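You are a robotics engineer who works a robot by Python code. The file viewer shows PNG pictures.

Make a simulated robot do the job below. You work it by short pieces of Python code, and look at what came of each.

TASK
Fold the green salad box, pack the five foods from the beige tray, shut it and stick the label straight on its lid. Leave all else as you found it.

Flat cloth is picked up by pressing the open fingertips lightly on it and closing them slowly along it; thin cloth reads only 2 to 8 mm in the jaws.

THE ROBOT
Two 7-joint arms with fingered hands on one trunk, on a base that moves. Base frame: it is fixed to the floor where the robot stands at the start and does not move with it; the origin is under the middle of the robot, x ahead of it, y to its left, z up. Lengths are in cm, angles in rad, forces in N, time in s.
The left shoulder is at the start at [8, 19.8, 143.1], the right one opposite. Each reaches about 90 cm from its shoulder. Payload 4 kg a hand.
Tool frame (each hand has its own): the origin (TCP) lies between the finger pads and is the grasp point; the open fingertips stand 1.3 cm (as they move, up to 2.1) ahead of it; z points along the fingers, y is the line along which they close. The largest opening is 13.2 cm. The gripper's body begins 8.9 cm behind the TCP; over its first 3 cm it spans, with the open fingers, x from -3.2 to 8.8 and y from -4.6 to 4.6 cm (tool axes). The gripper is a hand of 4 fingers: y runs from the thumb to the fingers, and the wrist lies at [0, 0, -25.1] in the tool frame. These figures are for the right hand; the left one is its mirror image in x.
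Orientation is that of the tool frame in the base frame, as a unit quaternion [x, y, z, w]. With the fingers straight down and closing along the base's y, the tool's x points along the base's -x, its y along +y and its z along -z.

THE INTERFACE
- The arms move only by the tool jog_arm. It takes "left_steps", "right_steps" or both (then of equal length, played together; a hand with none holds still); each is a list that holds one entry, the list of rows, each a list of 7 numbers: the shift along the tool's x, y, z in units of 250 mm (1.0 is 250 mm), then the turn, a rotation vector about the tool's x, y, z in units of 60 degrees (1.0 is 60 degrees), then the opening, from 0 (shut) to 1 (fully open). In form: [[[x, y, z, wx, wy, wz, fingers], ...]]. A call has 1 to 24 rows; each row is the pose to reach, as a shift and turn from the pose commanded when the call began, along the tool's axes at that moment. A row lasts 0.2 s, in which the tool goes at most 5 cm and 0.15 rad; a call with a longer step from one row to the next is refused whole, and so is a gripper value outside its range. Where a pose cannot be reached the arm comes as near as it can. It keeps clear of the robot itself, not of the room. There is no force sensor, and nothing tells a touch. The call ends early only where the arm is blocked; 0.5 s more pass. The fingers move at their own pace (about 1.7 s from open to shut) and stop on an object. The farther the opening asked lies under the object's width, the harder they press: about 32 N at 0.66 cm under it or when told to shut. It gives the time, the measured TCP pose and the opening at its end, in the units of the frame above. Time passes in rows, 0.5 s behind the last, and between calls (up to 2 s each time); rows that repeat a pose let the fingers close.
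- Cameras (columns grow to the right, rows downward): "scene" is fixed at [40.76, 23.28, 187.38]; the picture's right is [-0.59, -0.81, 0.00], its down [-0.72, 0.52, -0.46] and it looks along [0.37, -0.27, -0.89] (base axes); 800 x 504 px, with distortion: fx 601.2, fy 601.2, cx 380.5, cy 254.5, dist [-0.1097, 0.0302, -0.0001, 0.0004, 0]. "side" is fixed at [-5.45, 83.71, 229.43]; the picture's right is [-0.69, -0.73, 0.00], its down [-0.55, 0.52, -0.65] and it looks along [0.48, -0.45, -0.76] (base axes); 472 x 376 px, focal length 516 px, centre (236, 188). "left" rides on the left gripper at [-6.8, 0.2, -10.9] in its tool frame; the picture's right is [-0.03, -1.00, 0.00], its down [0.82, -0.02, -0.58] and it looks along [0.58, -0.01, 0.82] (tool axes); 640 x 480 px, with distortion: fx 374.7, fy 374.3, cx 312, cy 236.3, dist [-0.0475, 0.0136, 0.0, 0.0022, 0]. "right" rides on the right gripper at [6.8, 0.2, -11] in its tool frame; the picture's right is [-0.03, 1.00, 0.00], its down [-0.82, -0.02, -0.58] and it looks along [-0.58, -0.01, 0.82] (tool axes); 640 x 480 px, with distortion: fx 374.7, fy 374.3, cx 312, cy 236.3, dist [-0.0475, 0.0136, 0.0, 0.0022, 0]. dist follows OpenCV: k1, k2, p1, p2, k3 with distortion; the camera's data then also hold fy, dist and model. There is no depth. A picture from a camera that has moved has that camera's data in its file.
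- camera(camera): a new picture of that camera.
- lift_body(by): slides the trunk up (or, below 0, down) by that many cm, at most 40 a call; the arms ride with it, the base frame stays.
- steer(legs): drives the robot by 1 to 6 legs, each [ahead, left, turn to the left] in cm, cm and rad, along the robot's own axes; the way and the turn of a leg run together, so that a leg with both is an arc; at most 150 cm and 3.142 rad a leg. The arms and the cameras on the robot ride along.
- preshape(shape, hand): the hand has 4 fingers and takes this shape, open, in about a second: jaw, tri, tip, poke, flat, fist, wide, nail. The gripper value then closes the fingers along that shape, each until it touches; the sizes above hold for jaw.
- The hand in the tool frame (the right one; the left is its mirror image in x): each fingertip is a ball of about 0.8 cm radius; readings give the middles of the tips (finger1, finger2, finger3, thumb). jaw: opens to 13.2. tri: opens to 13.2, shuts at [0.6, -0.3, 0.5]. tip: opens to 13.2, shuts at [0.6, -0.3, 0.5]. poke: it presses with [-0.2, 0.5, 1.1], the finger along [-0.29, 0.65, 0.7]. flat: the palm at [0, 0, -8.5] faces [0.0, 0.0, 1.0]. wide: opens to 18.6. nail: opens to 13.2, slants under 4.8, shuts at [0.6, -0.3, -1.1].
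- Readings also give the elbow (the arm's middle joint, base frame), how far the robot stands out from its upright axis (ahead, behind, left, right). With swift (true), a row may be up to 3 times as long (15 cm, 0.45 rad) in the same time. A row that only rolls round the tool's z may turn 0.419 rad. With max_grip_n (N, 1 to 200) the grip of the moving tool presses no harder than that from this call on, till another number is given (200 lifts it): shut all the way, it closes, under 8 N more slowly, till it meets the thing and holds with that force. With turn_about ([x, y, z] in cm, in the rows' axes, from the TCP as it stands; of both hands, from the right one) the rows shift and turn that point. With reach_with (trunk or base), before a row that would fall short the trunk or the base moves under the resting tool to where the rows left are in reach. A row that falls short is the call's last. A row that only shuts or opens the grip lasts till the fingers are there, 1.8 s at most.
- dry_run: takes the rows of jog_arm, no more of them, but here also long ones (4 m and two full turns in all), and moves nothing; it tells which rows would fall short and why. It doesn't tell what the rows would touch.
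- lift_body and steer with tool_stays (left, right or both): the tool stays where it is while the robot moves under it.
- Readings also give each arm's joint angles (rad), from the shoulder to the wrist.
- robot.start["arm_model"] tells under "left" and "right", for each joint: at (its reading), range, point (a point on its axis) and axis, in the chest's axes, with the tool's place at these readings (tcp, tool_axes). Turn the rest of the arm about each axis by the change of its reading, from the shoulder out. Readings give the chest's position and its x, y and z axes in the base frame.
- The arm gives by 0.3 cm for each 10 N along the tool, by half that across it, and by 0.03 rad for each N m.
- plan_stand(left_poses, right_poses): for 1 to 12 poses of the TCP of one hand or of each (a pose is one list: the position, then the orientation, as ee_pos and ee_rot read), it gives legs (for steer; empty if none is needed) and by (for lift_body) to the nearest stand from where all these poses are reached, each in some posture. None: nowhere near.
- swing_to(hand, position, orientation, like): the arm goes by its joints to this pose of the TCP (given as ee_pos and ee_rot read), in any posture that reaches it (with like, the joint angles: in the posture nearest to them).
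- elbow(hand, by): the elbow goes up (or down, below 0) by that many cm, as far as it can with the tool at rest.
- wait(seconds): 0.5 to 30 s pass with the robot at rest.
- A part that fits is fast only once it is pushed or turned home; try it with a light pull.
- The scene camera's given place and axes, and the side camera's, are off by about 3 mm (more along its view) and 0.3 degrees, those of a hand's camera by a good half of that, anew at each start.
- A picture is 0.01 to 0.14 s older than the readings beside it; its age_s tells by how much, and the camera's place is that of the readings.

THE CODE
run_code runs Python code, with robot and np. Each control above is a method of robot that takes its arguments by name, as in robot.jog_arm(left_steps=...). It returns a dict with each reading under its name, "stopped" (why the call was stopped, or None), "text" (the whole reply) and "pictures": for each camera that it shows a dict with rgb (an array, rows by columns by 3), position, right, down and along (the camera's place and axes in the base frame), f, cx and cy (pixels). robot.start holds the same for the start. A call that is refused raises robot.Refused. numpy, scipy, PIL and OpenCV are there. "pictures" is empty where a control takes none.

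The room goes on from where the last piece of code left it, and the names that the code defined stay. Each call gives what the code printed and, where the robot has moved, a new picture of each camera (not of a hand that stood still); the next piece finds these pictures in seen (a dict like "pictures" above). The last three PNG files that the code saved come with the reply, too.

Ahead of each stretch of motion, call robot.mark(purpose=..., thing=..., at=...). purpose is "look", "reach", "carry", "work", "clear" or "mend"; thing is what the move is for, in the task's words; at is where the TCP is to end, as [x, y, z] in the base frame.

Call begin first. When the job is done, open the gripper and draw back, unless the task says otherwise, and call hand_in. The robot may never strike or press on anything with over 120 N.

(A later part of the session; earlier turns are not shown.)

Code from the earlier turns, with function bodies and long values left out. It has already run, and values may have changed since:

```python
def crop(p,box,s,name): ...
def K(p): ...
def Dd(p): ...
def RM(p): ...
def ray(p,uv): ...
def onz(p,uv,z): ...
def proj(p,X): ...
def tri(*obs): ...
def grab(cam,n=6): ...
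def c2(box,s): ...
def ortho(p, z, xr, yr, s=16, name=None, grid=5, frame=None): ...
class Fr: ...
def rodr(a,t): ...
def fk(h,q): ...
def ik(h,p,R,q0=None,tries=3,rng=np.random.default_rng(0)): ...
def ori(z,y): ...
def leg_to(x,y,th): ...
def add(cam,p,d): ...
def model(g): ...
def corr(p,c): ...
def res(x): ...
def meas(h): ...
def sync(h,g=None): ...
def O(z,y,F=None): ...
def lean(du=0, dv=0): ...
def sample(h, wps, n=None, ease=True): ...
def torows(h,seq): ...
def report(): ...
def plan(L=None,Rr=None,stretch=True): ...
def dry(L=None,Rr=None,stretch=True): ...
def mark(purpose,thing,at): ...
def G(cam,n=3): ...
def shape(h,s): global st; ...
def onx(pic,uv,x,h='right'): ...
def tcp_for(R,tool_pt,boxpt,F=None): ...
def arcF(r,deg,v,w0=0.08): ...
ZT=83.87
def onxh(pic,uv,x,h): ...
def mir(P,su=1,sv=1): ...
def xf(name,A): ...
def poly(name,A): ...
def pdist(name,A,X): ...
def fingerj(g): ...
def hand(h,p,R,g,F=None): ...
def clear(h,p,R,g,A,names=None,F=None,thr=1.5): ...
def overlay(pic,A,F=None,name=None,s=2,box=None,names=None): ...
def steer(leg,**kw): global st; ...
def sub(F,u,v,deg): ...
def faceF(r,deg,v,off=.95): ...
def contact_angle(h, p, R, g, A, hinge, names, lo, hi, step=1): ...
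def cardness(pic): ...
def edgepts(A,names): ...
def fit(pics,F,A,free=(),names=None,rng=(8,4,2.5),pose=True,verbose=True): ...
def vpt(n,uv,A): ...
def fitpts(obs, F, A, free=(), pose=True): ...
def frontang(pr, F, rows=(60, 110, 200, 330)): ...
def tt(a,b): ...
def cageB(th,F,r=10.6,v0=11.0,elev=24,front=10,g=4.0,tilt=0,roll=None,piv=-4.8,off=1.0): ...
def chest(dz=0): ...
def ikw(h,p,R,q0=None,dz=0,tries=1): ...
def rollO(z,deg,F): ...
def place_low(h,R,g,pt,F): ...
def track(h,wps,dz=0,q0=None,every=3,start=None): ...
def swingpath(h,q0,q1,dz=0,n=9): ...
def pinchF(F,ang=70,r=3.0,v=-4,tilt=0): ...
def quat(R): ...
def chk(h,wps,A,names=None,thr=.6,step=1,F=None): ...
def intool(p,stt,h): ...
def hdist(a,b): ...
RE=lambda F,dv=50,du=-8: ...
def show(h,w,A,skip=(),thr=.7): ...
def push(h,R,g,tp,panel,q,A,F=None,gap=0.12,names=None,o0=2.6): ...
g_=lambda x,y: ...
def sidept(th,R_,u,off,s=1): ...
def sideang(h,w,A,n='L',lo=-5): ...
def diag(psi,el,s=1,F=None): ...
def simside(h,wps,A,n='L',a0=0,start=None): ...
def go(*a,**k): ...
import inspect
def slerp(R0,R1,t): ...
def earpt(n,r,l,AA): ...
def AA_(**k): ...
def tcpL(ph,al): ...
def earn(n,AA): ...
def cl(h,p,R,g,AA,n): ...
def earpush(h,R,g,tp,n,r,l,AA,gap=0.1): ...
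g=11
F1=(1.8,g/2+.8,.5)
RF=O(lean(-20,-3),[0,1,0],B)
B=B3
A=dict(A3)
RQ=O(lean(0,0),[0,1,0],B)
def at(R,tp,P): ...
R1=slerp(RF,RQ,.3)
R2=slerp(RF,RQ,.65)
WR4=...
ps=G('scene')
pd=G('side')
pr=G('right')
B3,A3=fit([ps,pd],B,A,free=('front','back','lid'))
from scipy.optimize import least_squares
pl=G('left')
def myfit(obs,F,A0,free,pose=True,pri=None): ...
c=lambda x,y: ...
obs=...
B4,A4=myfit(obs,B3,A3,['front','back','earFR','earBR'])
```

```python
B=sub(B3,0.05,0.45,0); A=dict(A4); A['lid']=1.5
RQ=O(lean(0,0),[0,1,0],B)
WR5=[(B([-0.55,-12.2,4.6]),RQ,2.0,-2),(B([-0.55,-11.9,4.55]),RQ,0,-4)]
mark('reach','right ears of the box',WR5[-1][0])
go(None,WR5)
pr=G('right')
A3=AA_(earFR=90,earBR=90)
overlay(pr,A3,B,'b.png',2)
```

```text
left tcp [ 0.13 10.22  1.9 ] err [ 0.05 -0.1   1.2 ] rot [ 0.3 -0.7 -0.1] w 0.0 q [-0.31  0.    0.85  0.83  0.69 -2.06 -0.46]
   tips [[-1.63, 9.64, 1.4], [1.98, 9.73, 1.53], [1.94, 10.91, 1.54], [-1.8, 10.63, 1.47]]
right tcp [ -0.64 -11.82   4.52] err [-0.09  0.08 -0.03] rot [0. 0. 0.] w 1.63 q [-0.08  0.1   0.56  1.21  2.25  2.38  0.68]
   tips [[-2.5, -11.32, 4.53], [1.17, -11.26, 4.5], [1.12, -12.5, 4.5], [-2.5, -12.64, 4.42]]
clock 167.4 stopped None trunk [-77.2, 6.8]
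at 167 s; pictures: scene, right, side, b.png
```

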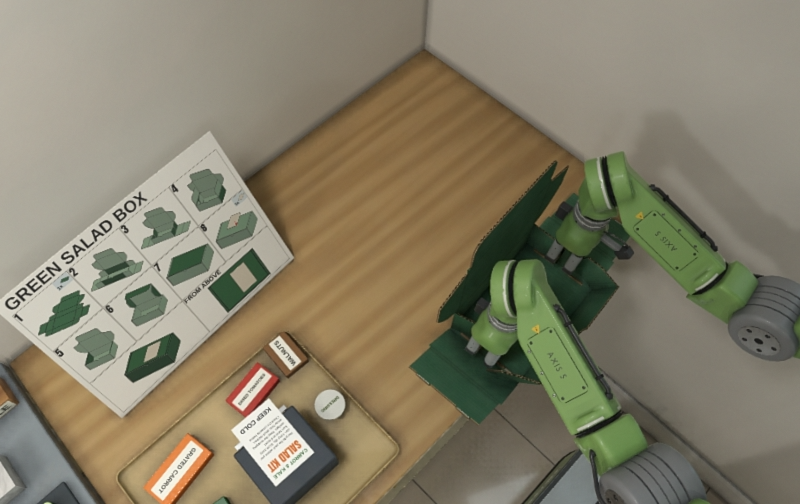

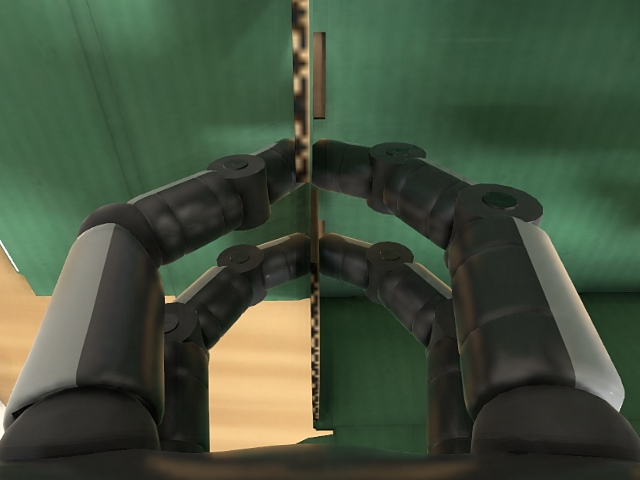

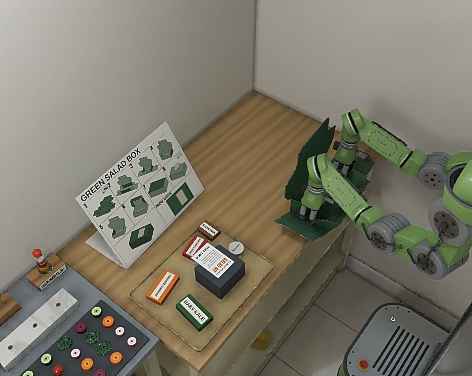

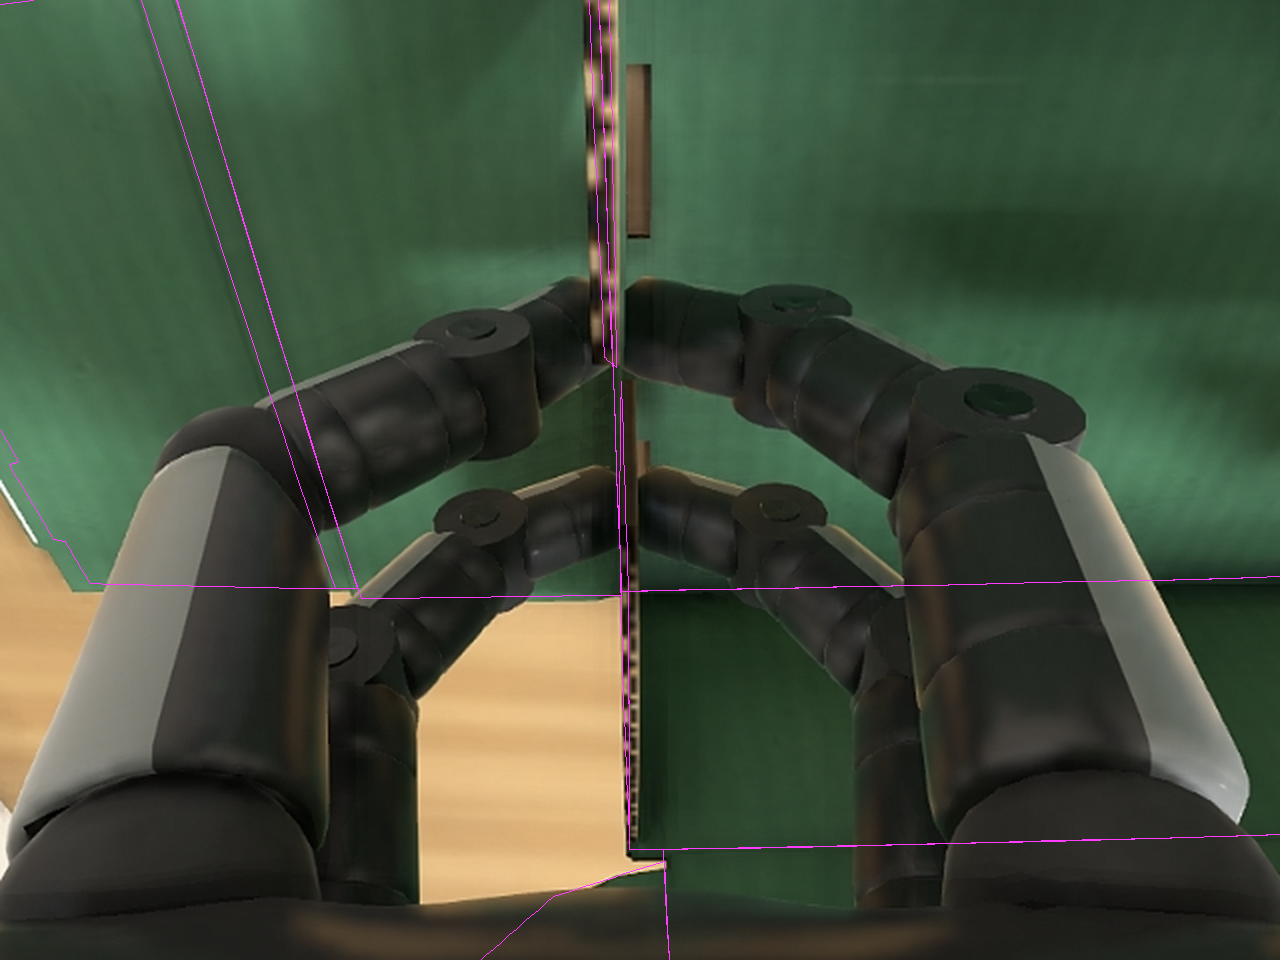

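```python
r=robot.camera(camera='right')
print({k:r[k] for k in r if k not in ('pictures','text')})
crop(G('right'),(200,100,440,320),4,'a.png')
```

```text
{'stopped': None, 'taken': ''}
at 167 s; pictures: a.png
```

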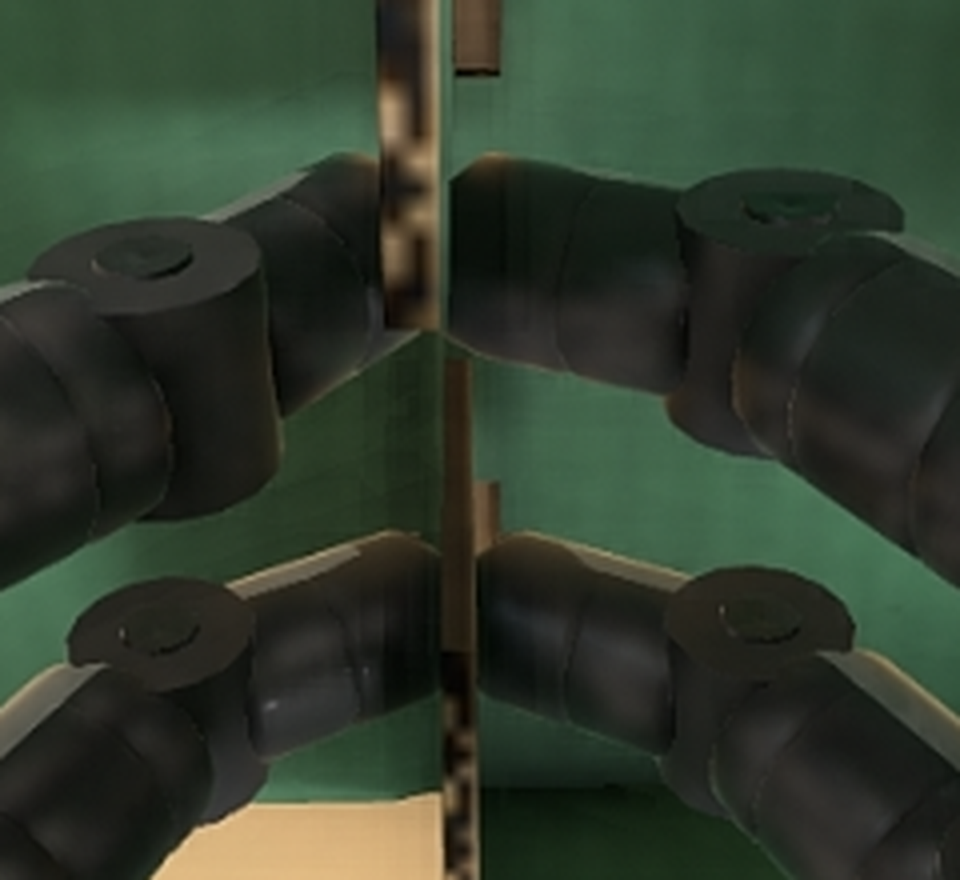

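```python
def RL(lam,s=1,du=0):
    return O(lean(du,s*lam),[0,-s,0],B)
def sideA(th,be,s=1,base=None):
    a=dict(base if base is not None else A); k='L' if s>0 else 'R'
    a['out'+k]=th; a['top'+k]=be/2; a['in'+k]=be/2
    return a
def intip(th,be,d1,s=1,off=0.95):
    a=sideA(th,be,s); k='L' if s>0 else 'R'
    P=np.array(vpt('in'+k,(0,s*(20.2+d1)),a)); ang=np.radians(th+be)
    return P+off*np.array([0,s*np.sin(ang),-np.cos(ang)])
def outtip(th,d,s=1,off=0.95):
    a=np.radians(th)
    return np.array([0,s*(12+d*np.cos(a)+off*np.sin(a)),0.1+d*np.sin(a)-off*np.cos(a)])
def cage(th,be,d1,d2,s=1,u=0,off=0.95,offo=0.95):
    pi=intip(th,be,d1,s,off); po=outtip(th,d2,s,offo)
    dv=(po-pi); lam=np.degrees(np.arctan2(-dv[2],s*dv[1])); gg=np.linalg.norm(dv)-1.6
    R=RL(lam,s); c=(pi+po)/2-(B.R.T@R)[:,2]*0.5; c[0]=u
    return B(c),R,gg,lam
def single(th,be,d1,lam,gg,s=1,u=0,gap=0.05):
    R=RL(lam,s); Rb=B.R.T@R; k='L' if s>0 else 'R'; a=sideA(th,be,s); off=4
    for i in range(15):
        c=intip(th,be,d1,s,off)-Rb@np.array([0,gg/2+.8,.5]); c[0]=u
        d=cl('left' if s>0 else 'right',B(c),R,gg,a,'in'+k)[0]
        if abs(d-gap)<.02: break
        off-=(d-gap)*.9
    return B(c),R,gg,lam
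AU=AA_(front=90,back=90,earFL=90,earBL=90,earFR=108,earBR=112)
for args in [(35,0,5,50,1.5),(42,4,5,50,1.5),(52,10,5,50,2),(70,25,5,50,3.5)]:
    p,R,gg,lam=single(*args)
    print(args,np.round(B.inv(p),2),clear('left',p,R,gg,sideA(args[0],args[1],1,AU),thr=1.5), 'min h',np.round(min(t[2] for t in [B.inv(p+R@np.array([0,-gg/2-.8,.5]))]),1))
for args in [(85,45,5,6.3),(89,70,5,6.3),(89,95,5,6),(89,120,5,5),(89,145,5,3.6),(89,165,5,2.9),(90,178,5,2.7)]:
    p,R,gg,lam=cage(*args)
    print(args,np.round(B.inv(p),2),round(gg,2),round(lam,1),clear('left',p,R,gg,sideA(args[0],args[1],1,AU),thr=1.0))
for lam in (30,40,50,60):
    print(lam,ikw('left',B([0,26,6]),RL(lam)),ikw('left',B([0,13,9]),RL(lam)))
```

```text
(35, 0, 5, 50, 1.5) [ 0.   26.08  4.1 ] {'inL': (0.05, 'F1.6')} min h 2.6
(42, 4, 5, 50, 1.5) [ 0.   24.82  6.51] {'inL': (0.05, 'F1.8')} min h 5.0
(52, 10, 5, 50, 2) [-0.   22.56  9.06] {'inL': (0.05, 'F2.0')} min h 7.4
(70, 25, 5, 50, 3.5) [-0.   17.21 11.27] {'inL': (0.06, 'F3.0')} min h 9.0
(85, 45, 5, 6.3) [-0.   12.17  9.73] 5.69 61.2 {'earFL': (0.8, 'T3.0'), 'earBL': (0.8, 'T3.0'), 'outL': (0.05, 'T3.0'), 'topL': (0.67, 'T3.0'), 'inL': (0.05, 'F3.0')}
(89, 70, 5, 6.3) [-0.   10.56  9.02] 5.59 38.6 {'earFL': (0.36, 'T3.0'), 'earBL': (0.36, 'T3.0'), 'outL': (0.05, 'T3.0'), 'topL': (0.67, 'T3.0'), 'inL': (0.05, 'F3.0')}
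(89, 95, 5, 6) [-0.   10.02  7.85] 5.36 22.1 {'earFL': (0.35, 'T3.0'), 'earBL': (0.35, 'T3.0'), 'outL': (0.05, 'T3.0'), 'topL': (0.91, 'T2.8'), 'inL': (0.05, 'F3.0')}
(89, 120, 5, 5) [0.   9.99 6.23] 4.83 11.7 {'earFL': (0.34, 'T3.0'), 'earBL': (0.34, 'T3.0'), 'outL': (0.05, 'T3.0'), 'inL': (0.05, 'F3.0')}
(89, 145, 5, 3.6) [ 0.   10.48  4.52] 3.65 7.5 {'earFL': (0.31, 'T3.0'), 'earBL': (0.31, 'T3.0'), 'outL': (0.05, 'T3.0'), 'inL': (0.05, 'F3.0')}
(89, 165, 5, 2.9) [-0.   11.13  3.59] 2.21 3.3 {'earFL': (0.3, 'T3.0'), 'earBL': (0.3, 'T3.0'), 'outL': (0.05, 'T3.0'), 'inL': (0.05, 'F3.0')}
(90, 178, 5, 2.7) [ 0.   11.57  3.25] 1.13 -2.2 {'tuck': (0.92, 'wrist'), 'earFL': (0.25, 'T3.0'), 'earBL': (0.25, 'T3.0'), 'outL': (0.05, 'T3.0'), 'inL': (0.05, 'F3.0')}
30 (np.float64(2.639754721687619e-05), array([ 0.331, -0.103,  0.964,  0.84 ,  1.348, -2.277, -0.898])) (np.float64(1.991983330978211e-05), array([ 0.032, -0.172,  1.032,  0.934,  1.287, -2.165, -0.661]))
40 (np.float64(3.073280668422396e-05), array([ 0.408, -0.04 ,  0.906,  0.753,  1.514, -2.292, -0.959])) (np.float64(2.349589958502205e-05), array([ 0.116, -0.159,  0.975,  0.919,  1.443, -2.132, -0.756]))
50 (np.float64(3.654067907645423e-05), array([ 0.471,  0.047,  0.819,  0.651,  1.674, -2.316, -1.019])) (np.float64(2.7512925153869648e-05), array([ 0.188, -0.126,  0.903,  0.877,  1.602, -2.113, -0.85 ]))
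60 (np.float64(4.6222115472491384e-05), array([ 0.52 ,  0.164,  0.695,  0.535,  1.827, -2.35 , -1.082])) (np.float64(3.262452231028809e-05), array([ 0.245, -0.071,  0.816,  0.811,  1.763, -2.112, -0.943]))
at 167 s; pictures: none, as the robot has not moved
```

```python
S42=single(42,4,5,50,1.5); S52=single(52,10,5,50,2)
WL1=[(B([0.3,10.7,2.6]),RL(0),1.2,-2),(B([1.1,11.0,5.0]),RL(0),2.5,1.5),(B([1.1,12,10.5]),RL(5),2,3),(B([0.5,19,12.8]),RL(22),1.5,3.5),(B([0,27.3,11.5]),RL(40),1.5,3.5),(B([0,28.8,7.2]),RL(50),1.5,3),(B([0,26.6,5.3]),RL(50),1.5,2),S42[:3]+(1.5,),S52[:3]+(1.5,)]
a=AA_(earBL=84,earFL=70,earFR=90,earBR=90)
chk('left',WL1[:7],a)
print(dry(WL1)['text'][:40])
```

```text
0 [ 0.2 10.5  1.6] {'base': (0.09, 'F3.0'), 'earFL': (-0.5, 'T1.4'), 'earBL': (-0.82, 'T2.6'), 'outL': (0.14, 'T3.0')}
1 [ 0.3 10.7  2.5] {'earFL': (-0.41, 'T1.8'), 'earBL': (-0.91, 'T2.8')}
2 [ 0.7 10.8  3.8] {'tuck': (0.49, 'wrist'), 'earFL': (0.13, 'T2.2'), 'earBL': (-0.68, 'T3.0')}
3 [ 1.1 11.   5.2] {'tuck': (0.29, 'wrist'), 'earBL': (-0.13, 'T3.0')}
4 [ 1.1 11.5  7.9] {'earBL': (0.24, 'T3.0')}
13 [-0.  26.6  5.3] {'inL': (-0.05, 'F2.0')}
17 rows: every row is in reach
left fingertips at the last pose, as now bent (base frame): [[52.6, -0.7, 93.3], [56.1, 0.1, 93.3], [55.9, 0.8, 92.4], [52.3, -0.2, 92.6]]
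every row is in reach
left fingertips at
at 167 s; pictures: scene, side
```

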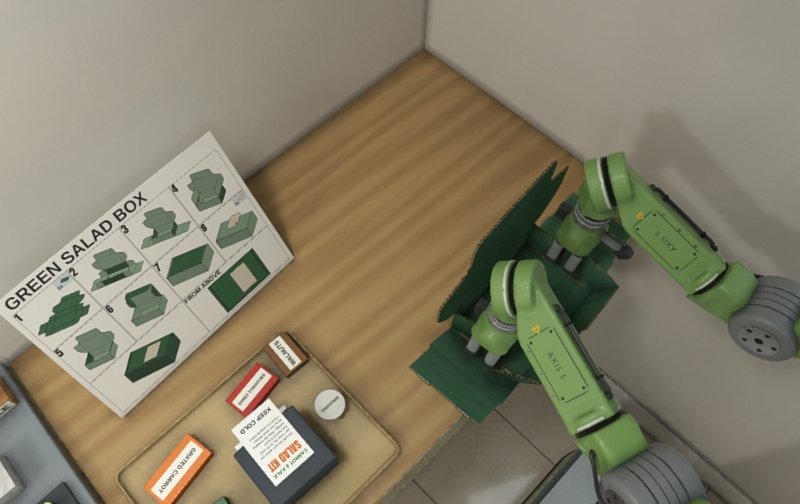

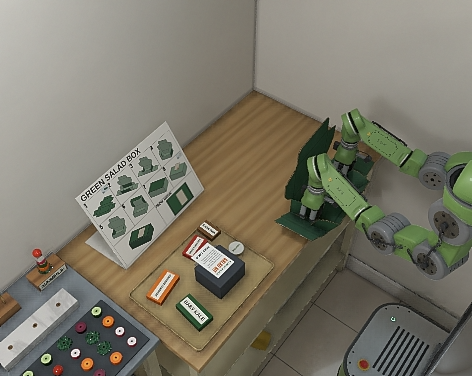

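```python
WL1[0]=(B([0.7,10.4,2.6]),RL(0,du=-1.5),1.2,-2); WL1[1]=(B([1.3,10.9,5.0]),RL(0,du=-3),2.5,1.5); WL1[2]=(B([1.2,12,10.5]),RL(5,du=-3),2,3)
mark('reach','left side panel of the box',WL1[-1][0])
go(WL1,None)
ps=G('scene'); pd=G('side'); pl=G('left'); pr=G('right')
A3=sideA(52,10,1,AA_(earBL=86,earFL=70,earFR=90,earBR=90))
B3,A3=fit([ps,pd],B,A3,free=('front','back','lid'))
overlay(ps,A3,B3,'a.png',2,(300,100,700,430))
overlay(pr,A3,B,'b.png',1)
overlay(pl,A3,B,'c.png',1)
```

```text
left tcp [-0.29 22.66  9.43] err [-0.29  0.1   0.37] rot [ 0.  -0.1  0.1] w 1.9 q [ 0.41 -0.11  1.01  0.71  1.72 -2.34 -0.89]
   tips [[-2.11, 21.19, 10.42], [1.56, 21.12, 10.55], [1.55, 23.43, 7.71], [-2.16, 23.49, 7.66]]
right tcp [ -0.6  -11.67   4.66] err [-0.05  0.23  0.11] rot [0. 0. 0.] w 1.63 q [-0.08  0.1   0.55  1.22  2.25  2.37  0.68]
   tips [[-2.46, -11.16, 4.67], [1.21, -11.11, 4.64], [1.16, -12.35, 4.64], [-2.46, -12.48, 4.56]]
clock 171.9 stopped None trunk [-77.2, 6.8]
fit [ 0.09 -0.42 -0.51 64.09 87.74  2.75] n [224, 258] med 0.133
at 172 s; pictures: scene, left, side, a.png, b.png, c.png
```

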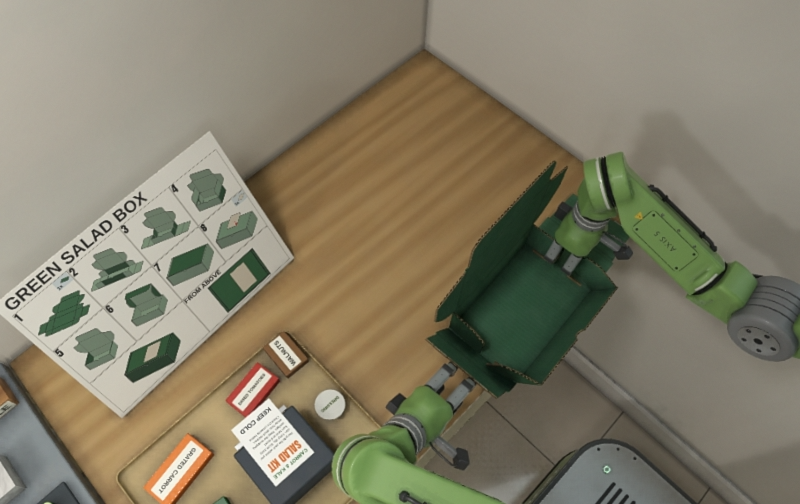

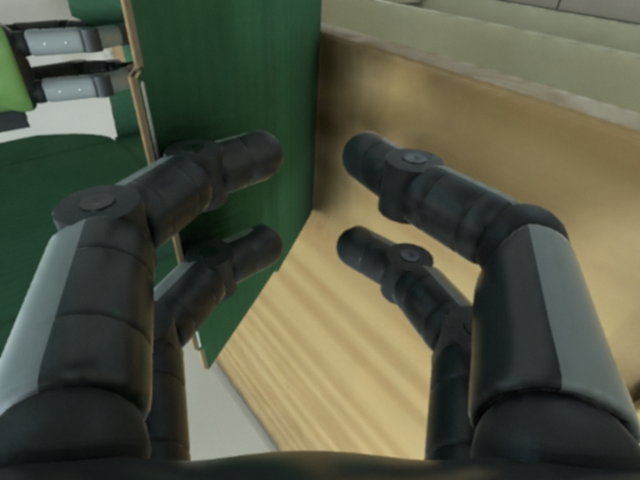

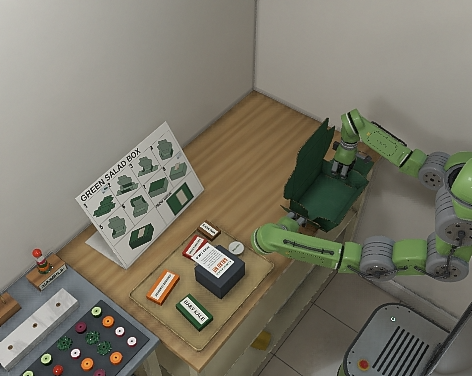

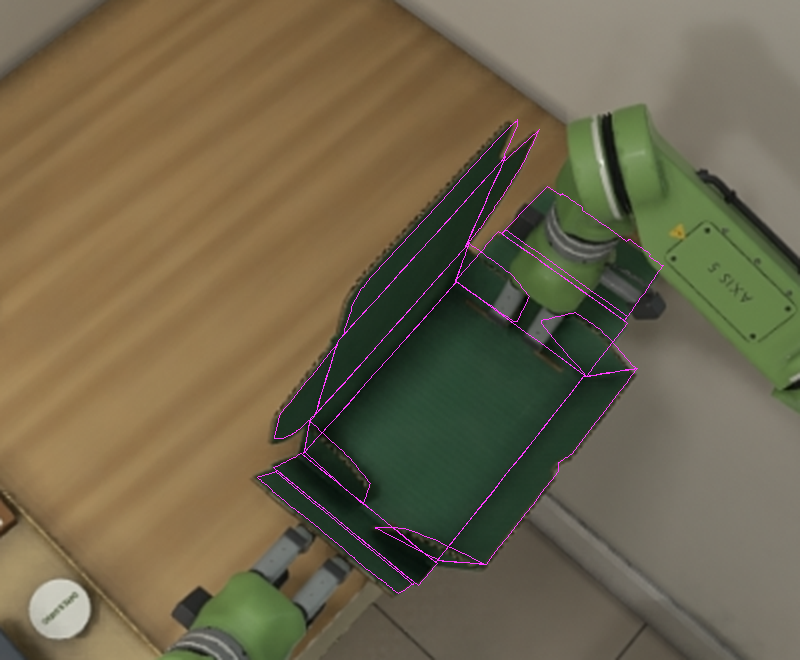

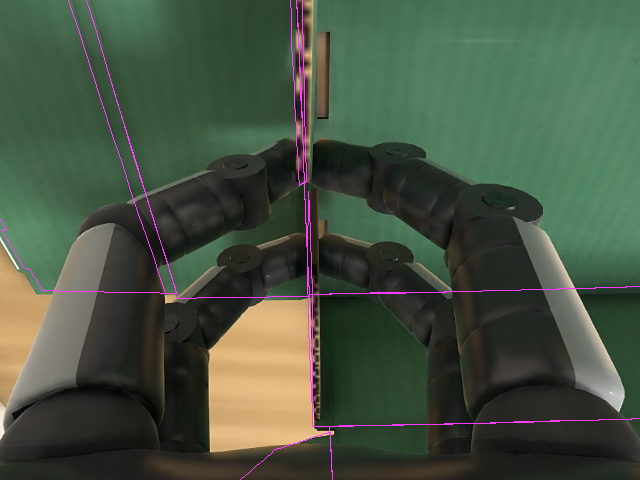

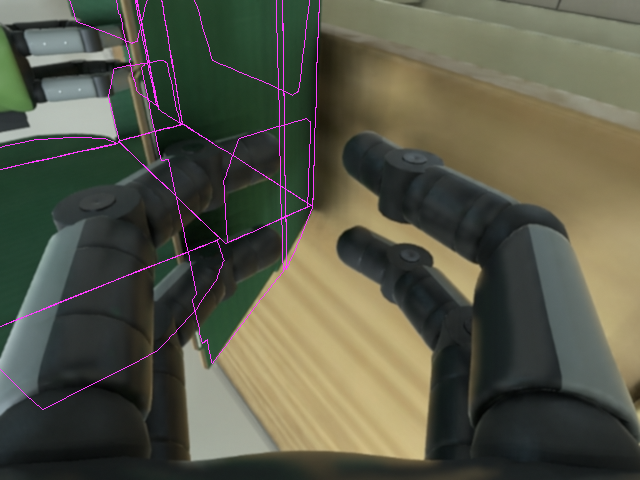

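```python
def tcpR(ph,al): return earpt('earFR',1.46,6.5,AA_(front=ph,earFR=al))+np.array([1.85,-0.1,0])
WR6=[(B(tcpR(68,99)),RQ,0,-2),(B(tcpR(77,106)),RQ,0,-2),(B(tcpR(88,108)),RQ,0,-2),(B(tcpR(88,108)*[1,1,0]+[0,0,0.2]),RQ,0,-2)]
print([np.round(B.inv(w[0]),2) for w in WR6])
mark('work','front and back walls of the box',WR6[-1][0])
go(None,WR6)
ps=G('scene'); pd=G('side'); pl=G('left'); pr=G('right')
A3=sideA(52,10,1,AA_(front=90,back=90,earBL=88,earFL=88,earFR=108,earBR=110))
B3,A3=fit([ps,pd],B,A3,free=('front','back','lid'))
overlay(ps,A3,B3,'a.png',2,(300,100,700,430))
overlay(pr,A3,B,'b.png',2)
overlay(pl,A3,B,'c.png',1)
```

```text
[array([ -0.29, -10.88,   3.86]), array([  0.06, -10.11,   2.93]), array([ 0.43, -9.89,  1.77]), array([ 0.43, -9.89,  0.2 ])]
left tcp [-0.7  22.77  9.43] err [-0.7   0.21  0.37] rot [-0.1 -0.2  0. ] w 1.97 q [ 0.41 -0.1   1.    0.7   1.72 -2.33 -0.89]
   tips [[-2.52, 21.31, 10.42], [1.15, 21.24, 10.55], [1.15, 23.53, 7.72], [-2.56, 23.59, 7.65]]
right tcp [ 0.99 -9.7   2.4 ] err [0.56 0.2  2.2 ] rot [-0.2 -1.8 -0.4] w 1.77 q [-0.12  0.18  0.44  1.18  2.36  2.2   0.84]
   tips [[-0.87, -9.17, 2.35], [2.8, -9.1, 2.58], [2.84, -10.42, 2.48], [-0.72, -10.37, 2.26]]
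clock 173.9 stopped None trunk [-77.2, 6.8]
fit [ 0.69 -0.47  1.15 84.4  89.14  4.95] n [219, 269] med 0.211
at 174 s; pictures: scene, right, left, side, a.png, b.png, c.png
```

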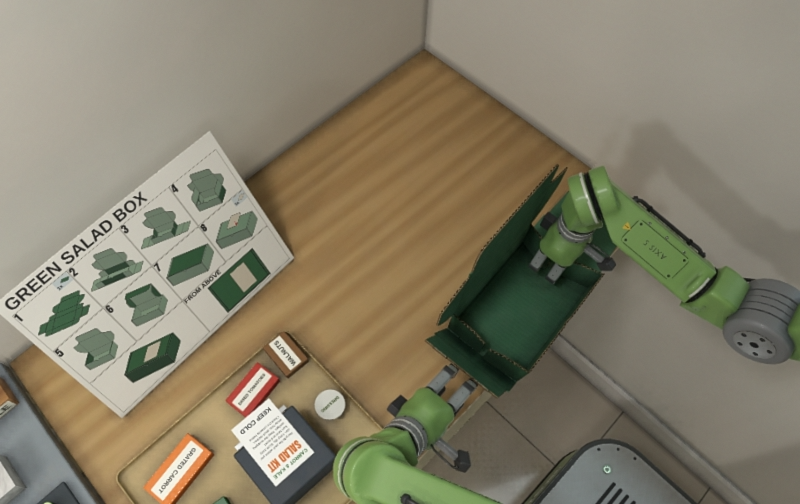

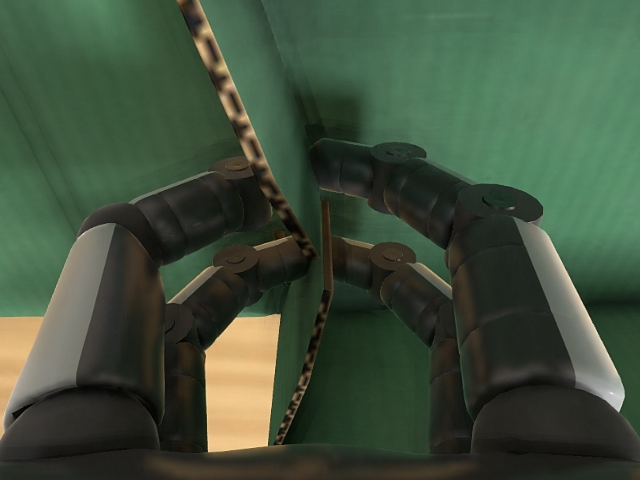

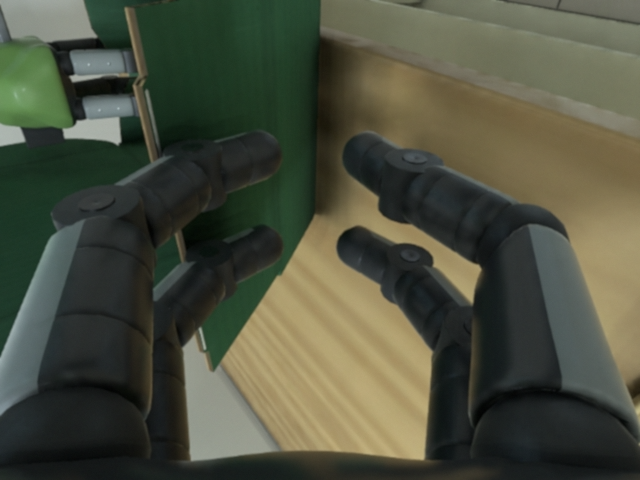

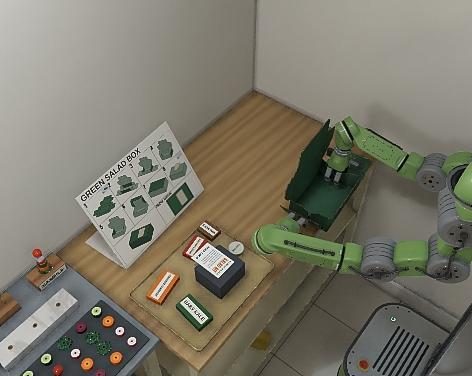

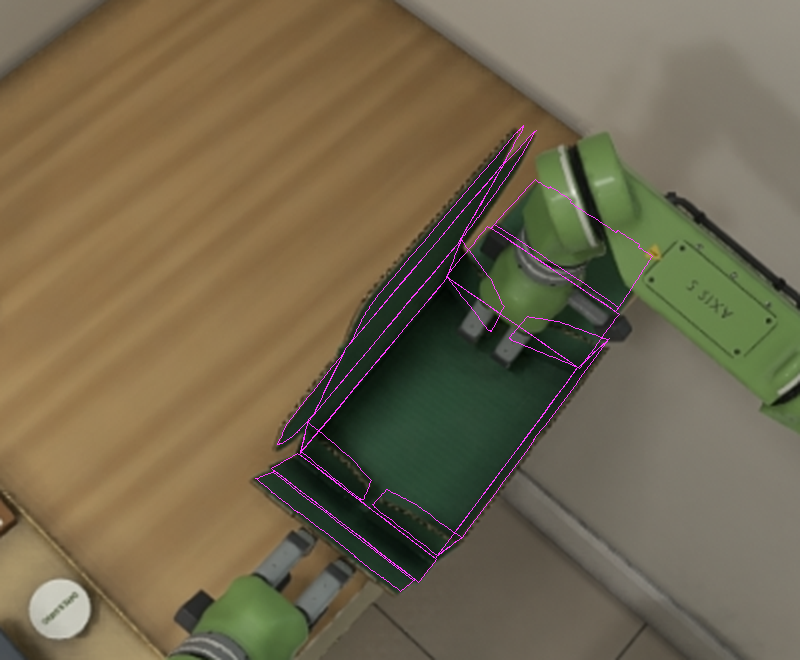

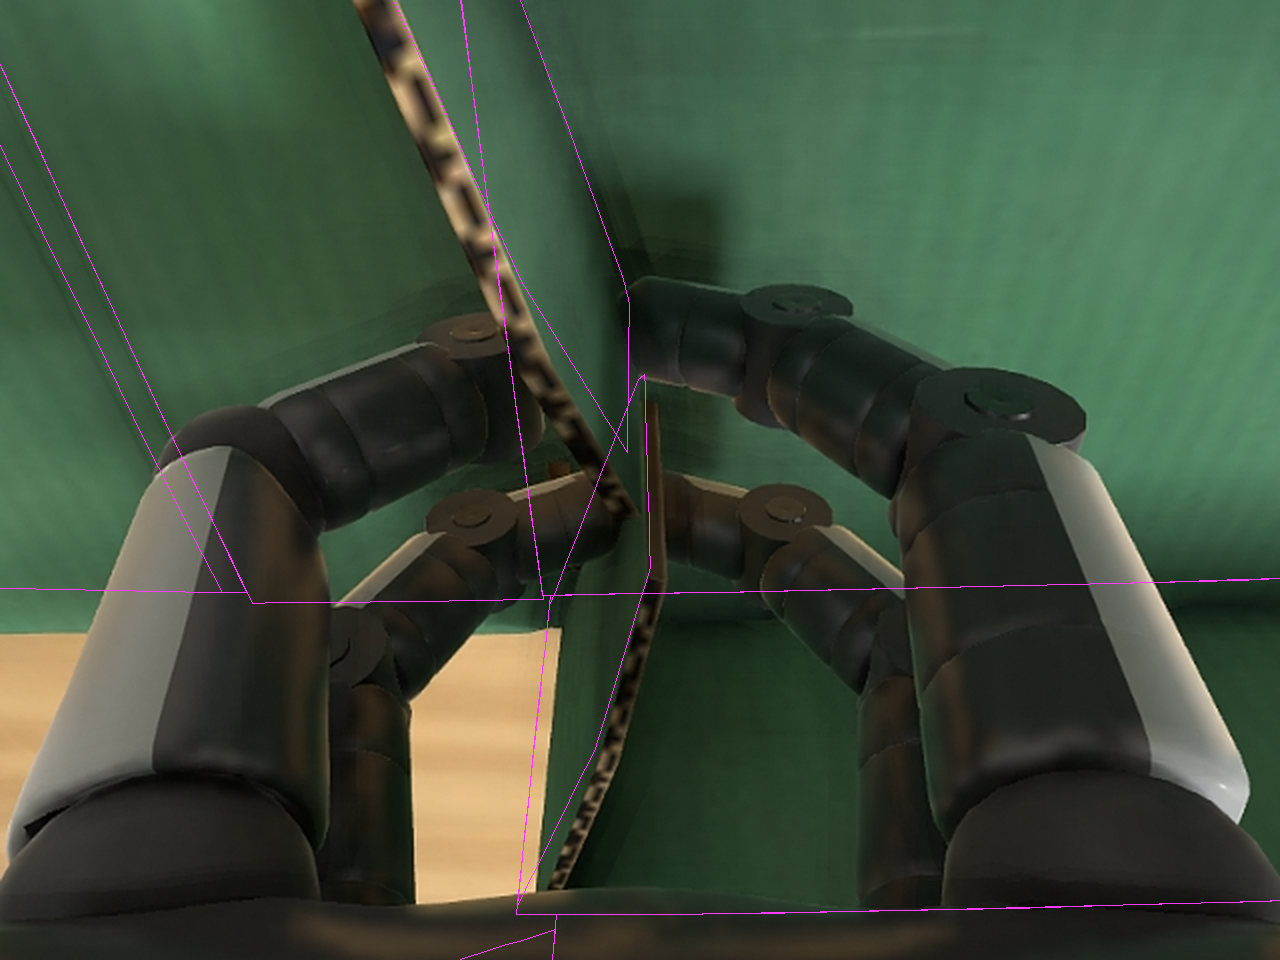

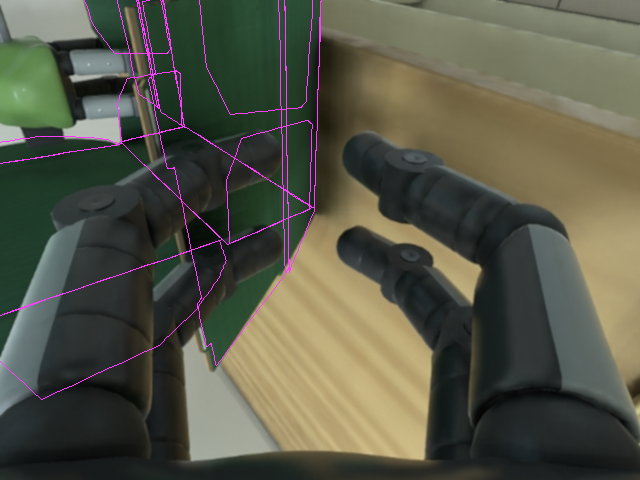

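```python
B0=B
PR=np.array([2.55,-9.8,2.55])   # rear pinch point at zero force
def Rhold(du,dz):
    R=O(lean(du,0),[0,1,0],B0)
    return (B0(PR+[0,0,dz]-(B0.R.T@R)@np.array([-1.8,0,0])),R,0)
B=sub(B0,0.4,0,0.8)
S70=single(70,25,5,50,3.5)
mark('work','left side wall of the box',S70[0])
go([S70[:3]+(1.5,)],[Rhold(-10,-1.05)+(-4,)])
ps=G('scene'); pd=G('side'); pl=G('left'); pr=G('right')
A3=sideA(70,25,1,AA_(front=88,back=92,earBL=88,earFL=88,earFR=108,earBR=110))
B3,A3=fit([ps,pd],B,A3,free=('front','back','lid'))
overlay(ps,A3,B3,'a.png',3,(400,130,640,400))
overlay(pr,A3,B,'b.png',2)
overlay(pl,A3,B,'c.png',2)
```

```text
left tcp [-0.29 17.67 11.77] err [-0.29  0.46  0.5 ] rot [-0.4 -0.3 -0.1] w 3.45 q [ 0.29 -0.18  1.08  0.78  1.69 -2.25 -0.81]
   tips [[-2.08, 15.67, 13.48], [1.4, 15.62, 13.55], [1.5, 18.87, 9.37], [-2.2, 18.96, 9.4]]
right tcp [ 0.39 -9.68  2.45] err [0.15 0.13 1.26] rot [ 0.3 -0.9 -0.2] w 1.73 q [-0.12  0.05  0.43  1.36  2.46  2.04  0.94]
   tips [[-1.43, -9.13, 2.11], [2.15, -9.1, 2.91], [2.11, -10.53, 2.8], [-1.26, -10.46, 2.01]]
clock 175.2 stopped None trunk [-77.2, 6.8]
fit [ 0.24 -1.23 -0.35 88.93 91.21  0.98] n [298, 161] med 0.123
at 175 s; pictures: scene, right, left, side, a.png, b.png, c.png
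```

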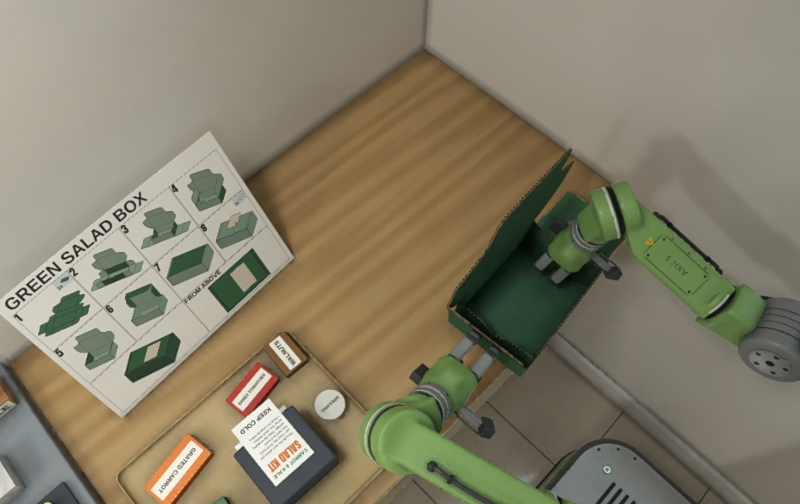

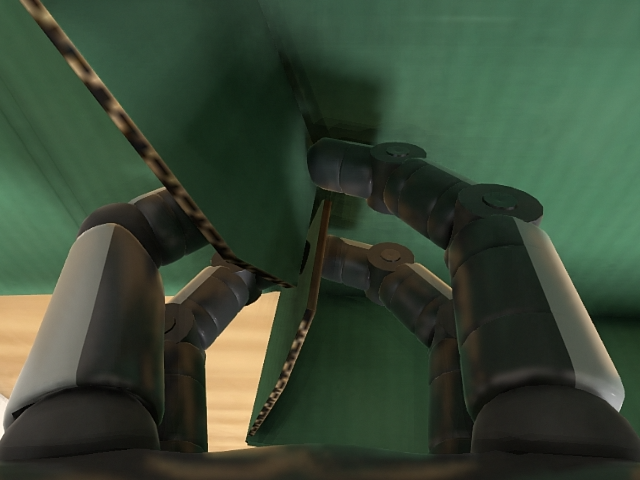

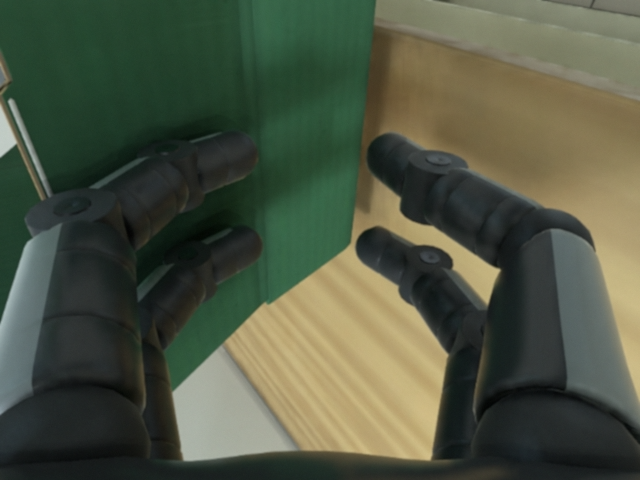

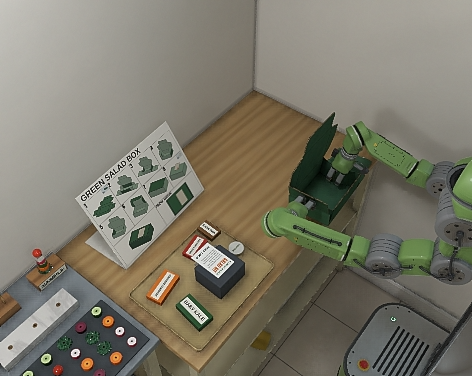

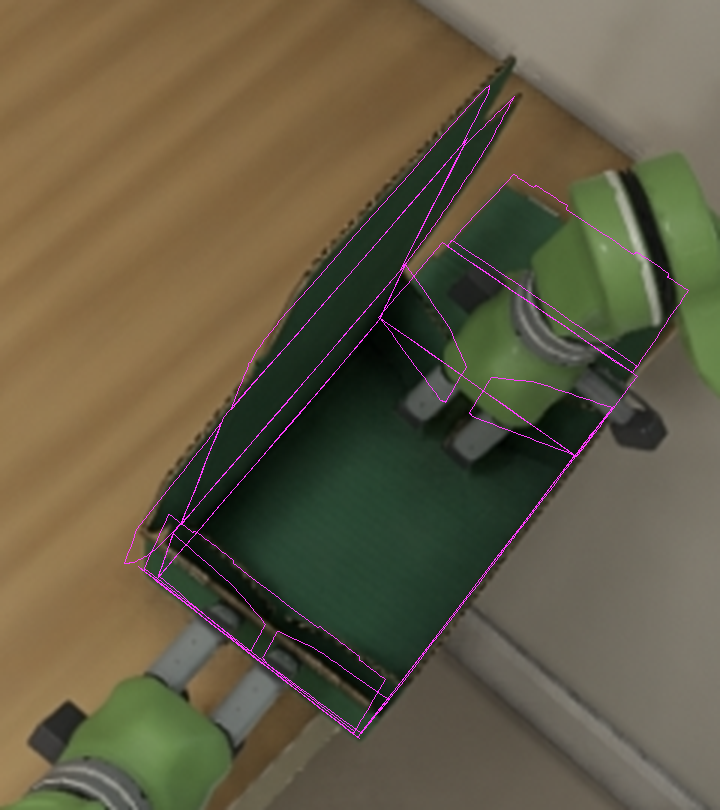

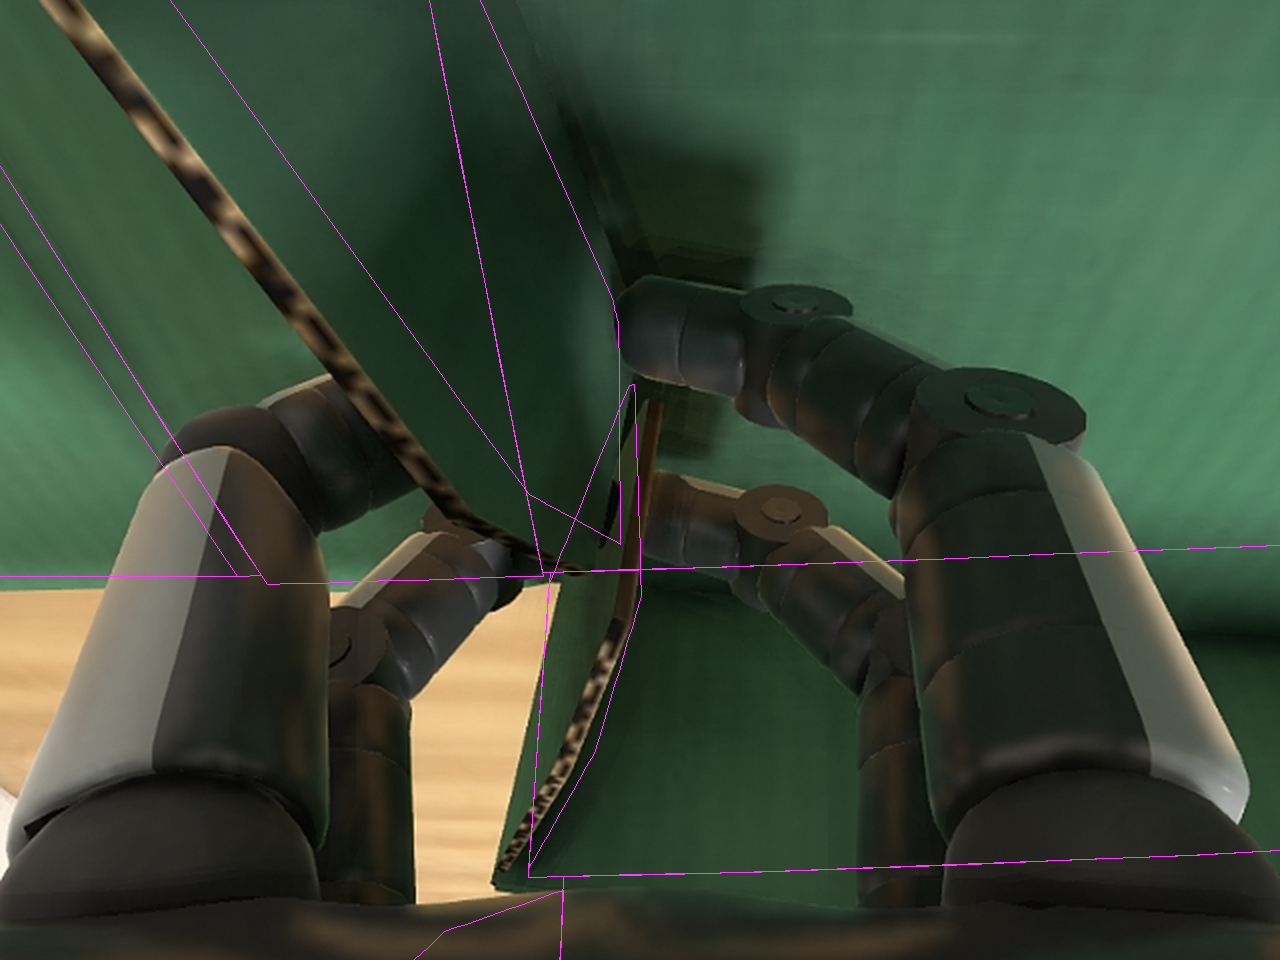

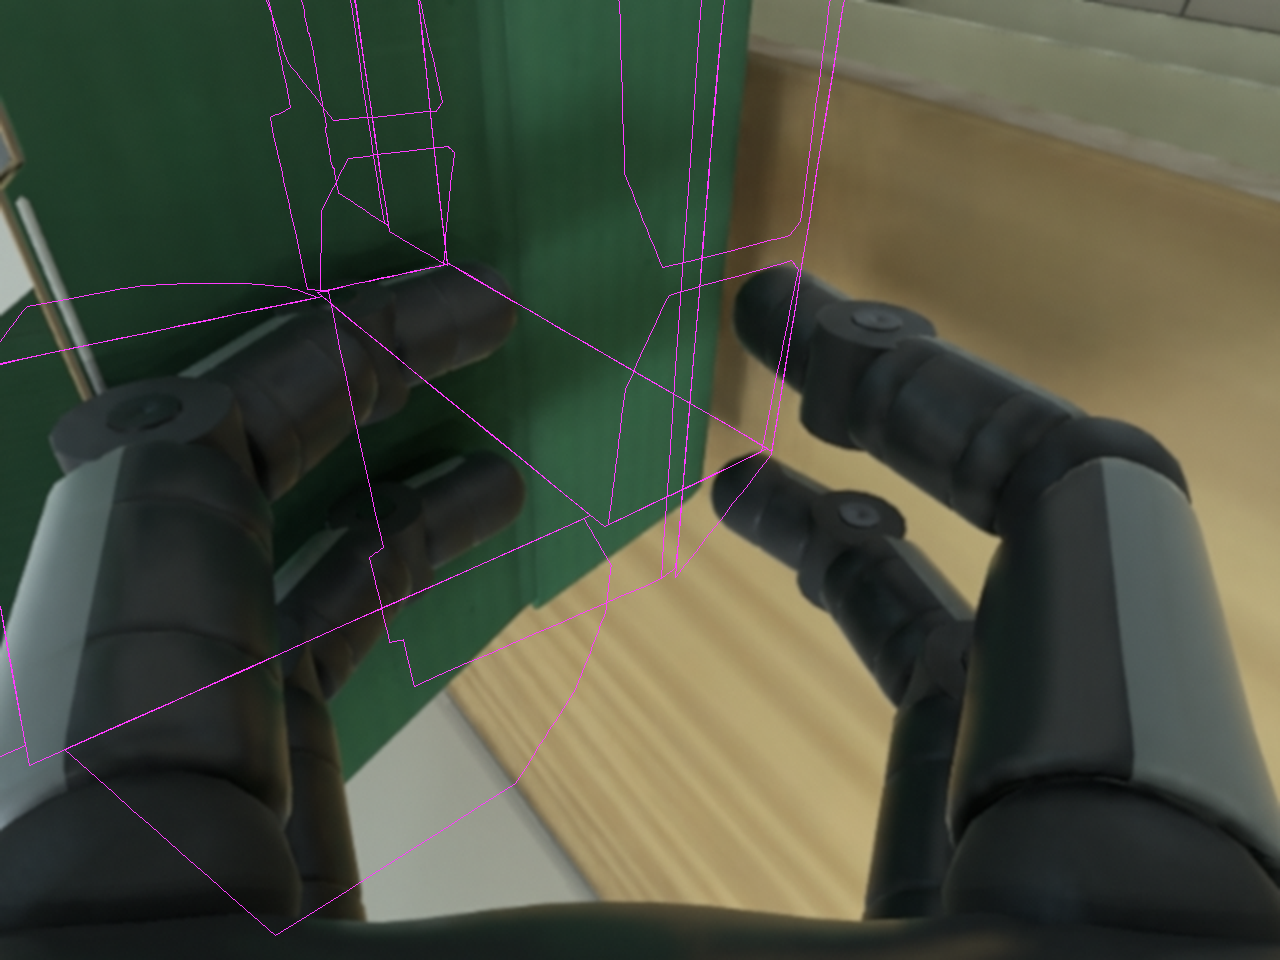

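```python
print(xf('front',{'front':90})); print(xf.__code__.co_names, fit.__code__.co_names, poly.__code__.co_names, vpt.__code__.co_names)
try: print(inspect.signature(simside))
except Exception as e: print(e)
crop(ps,(420,130,640,400),4,'a.png')
crop(pd,(260,100,400,240),6,'b.png')
```

```text
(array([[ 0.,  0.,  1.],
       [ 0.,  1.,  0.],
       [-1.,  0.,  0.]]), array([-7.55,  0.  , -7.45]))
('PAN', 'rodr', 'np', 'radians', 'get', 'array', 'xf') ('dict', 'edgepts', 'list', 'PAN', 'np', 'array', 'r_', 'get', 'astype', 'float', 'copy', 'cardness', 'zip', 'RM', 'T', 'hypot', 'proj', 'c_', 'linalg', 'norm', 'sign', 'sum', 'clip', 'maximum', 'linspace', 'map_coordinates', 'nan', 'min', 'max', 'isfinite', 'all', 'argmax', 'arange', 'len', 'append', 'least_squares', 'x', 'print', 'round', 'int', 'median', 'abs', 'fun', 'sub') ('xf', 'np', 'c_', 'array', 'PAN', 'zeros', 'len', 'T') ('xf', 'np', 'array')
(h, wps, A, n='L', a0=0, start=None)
at 175 s; pictures: a.png, b.png
```

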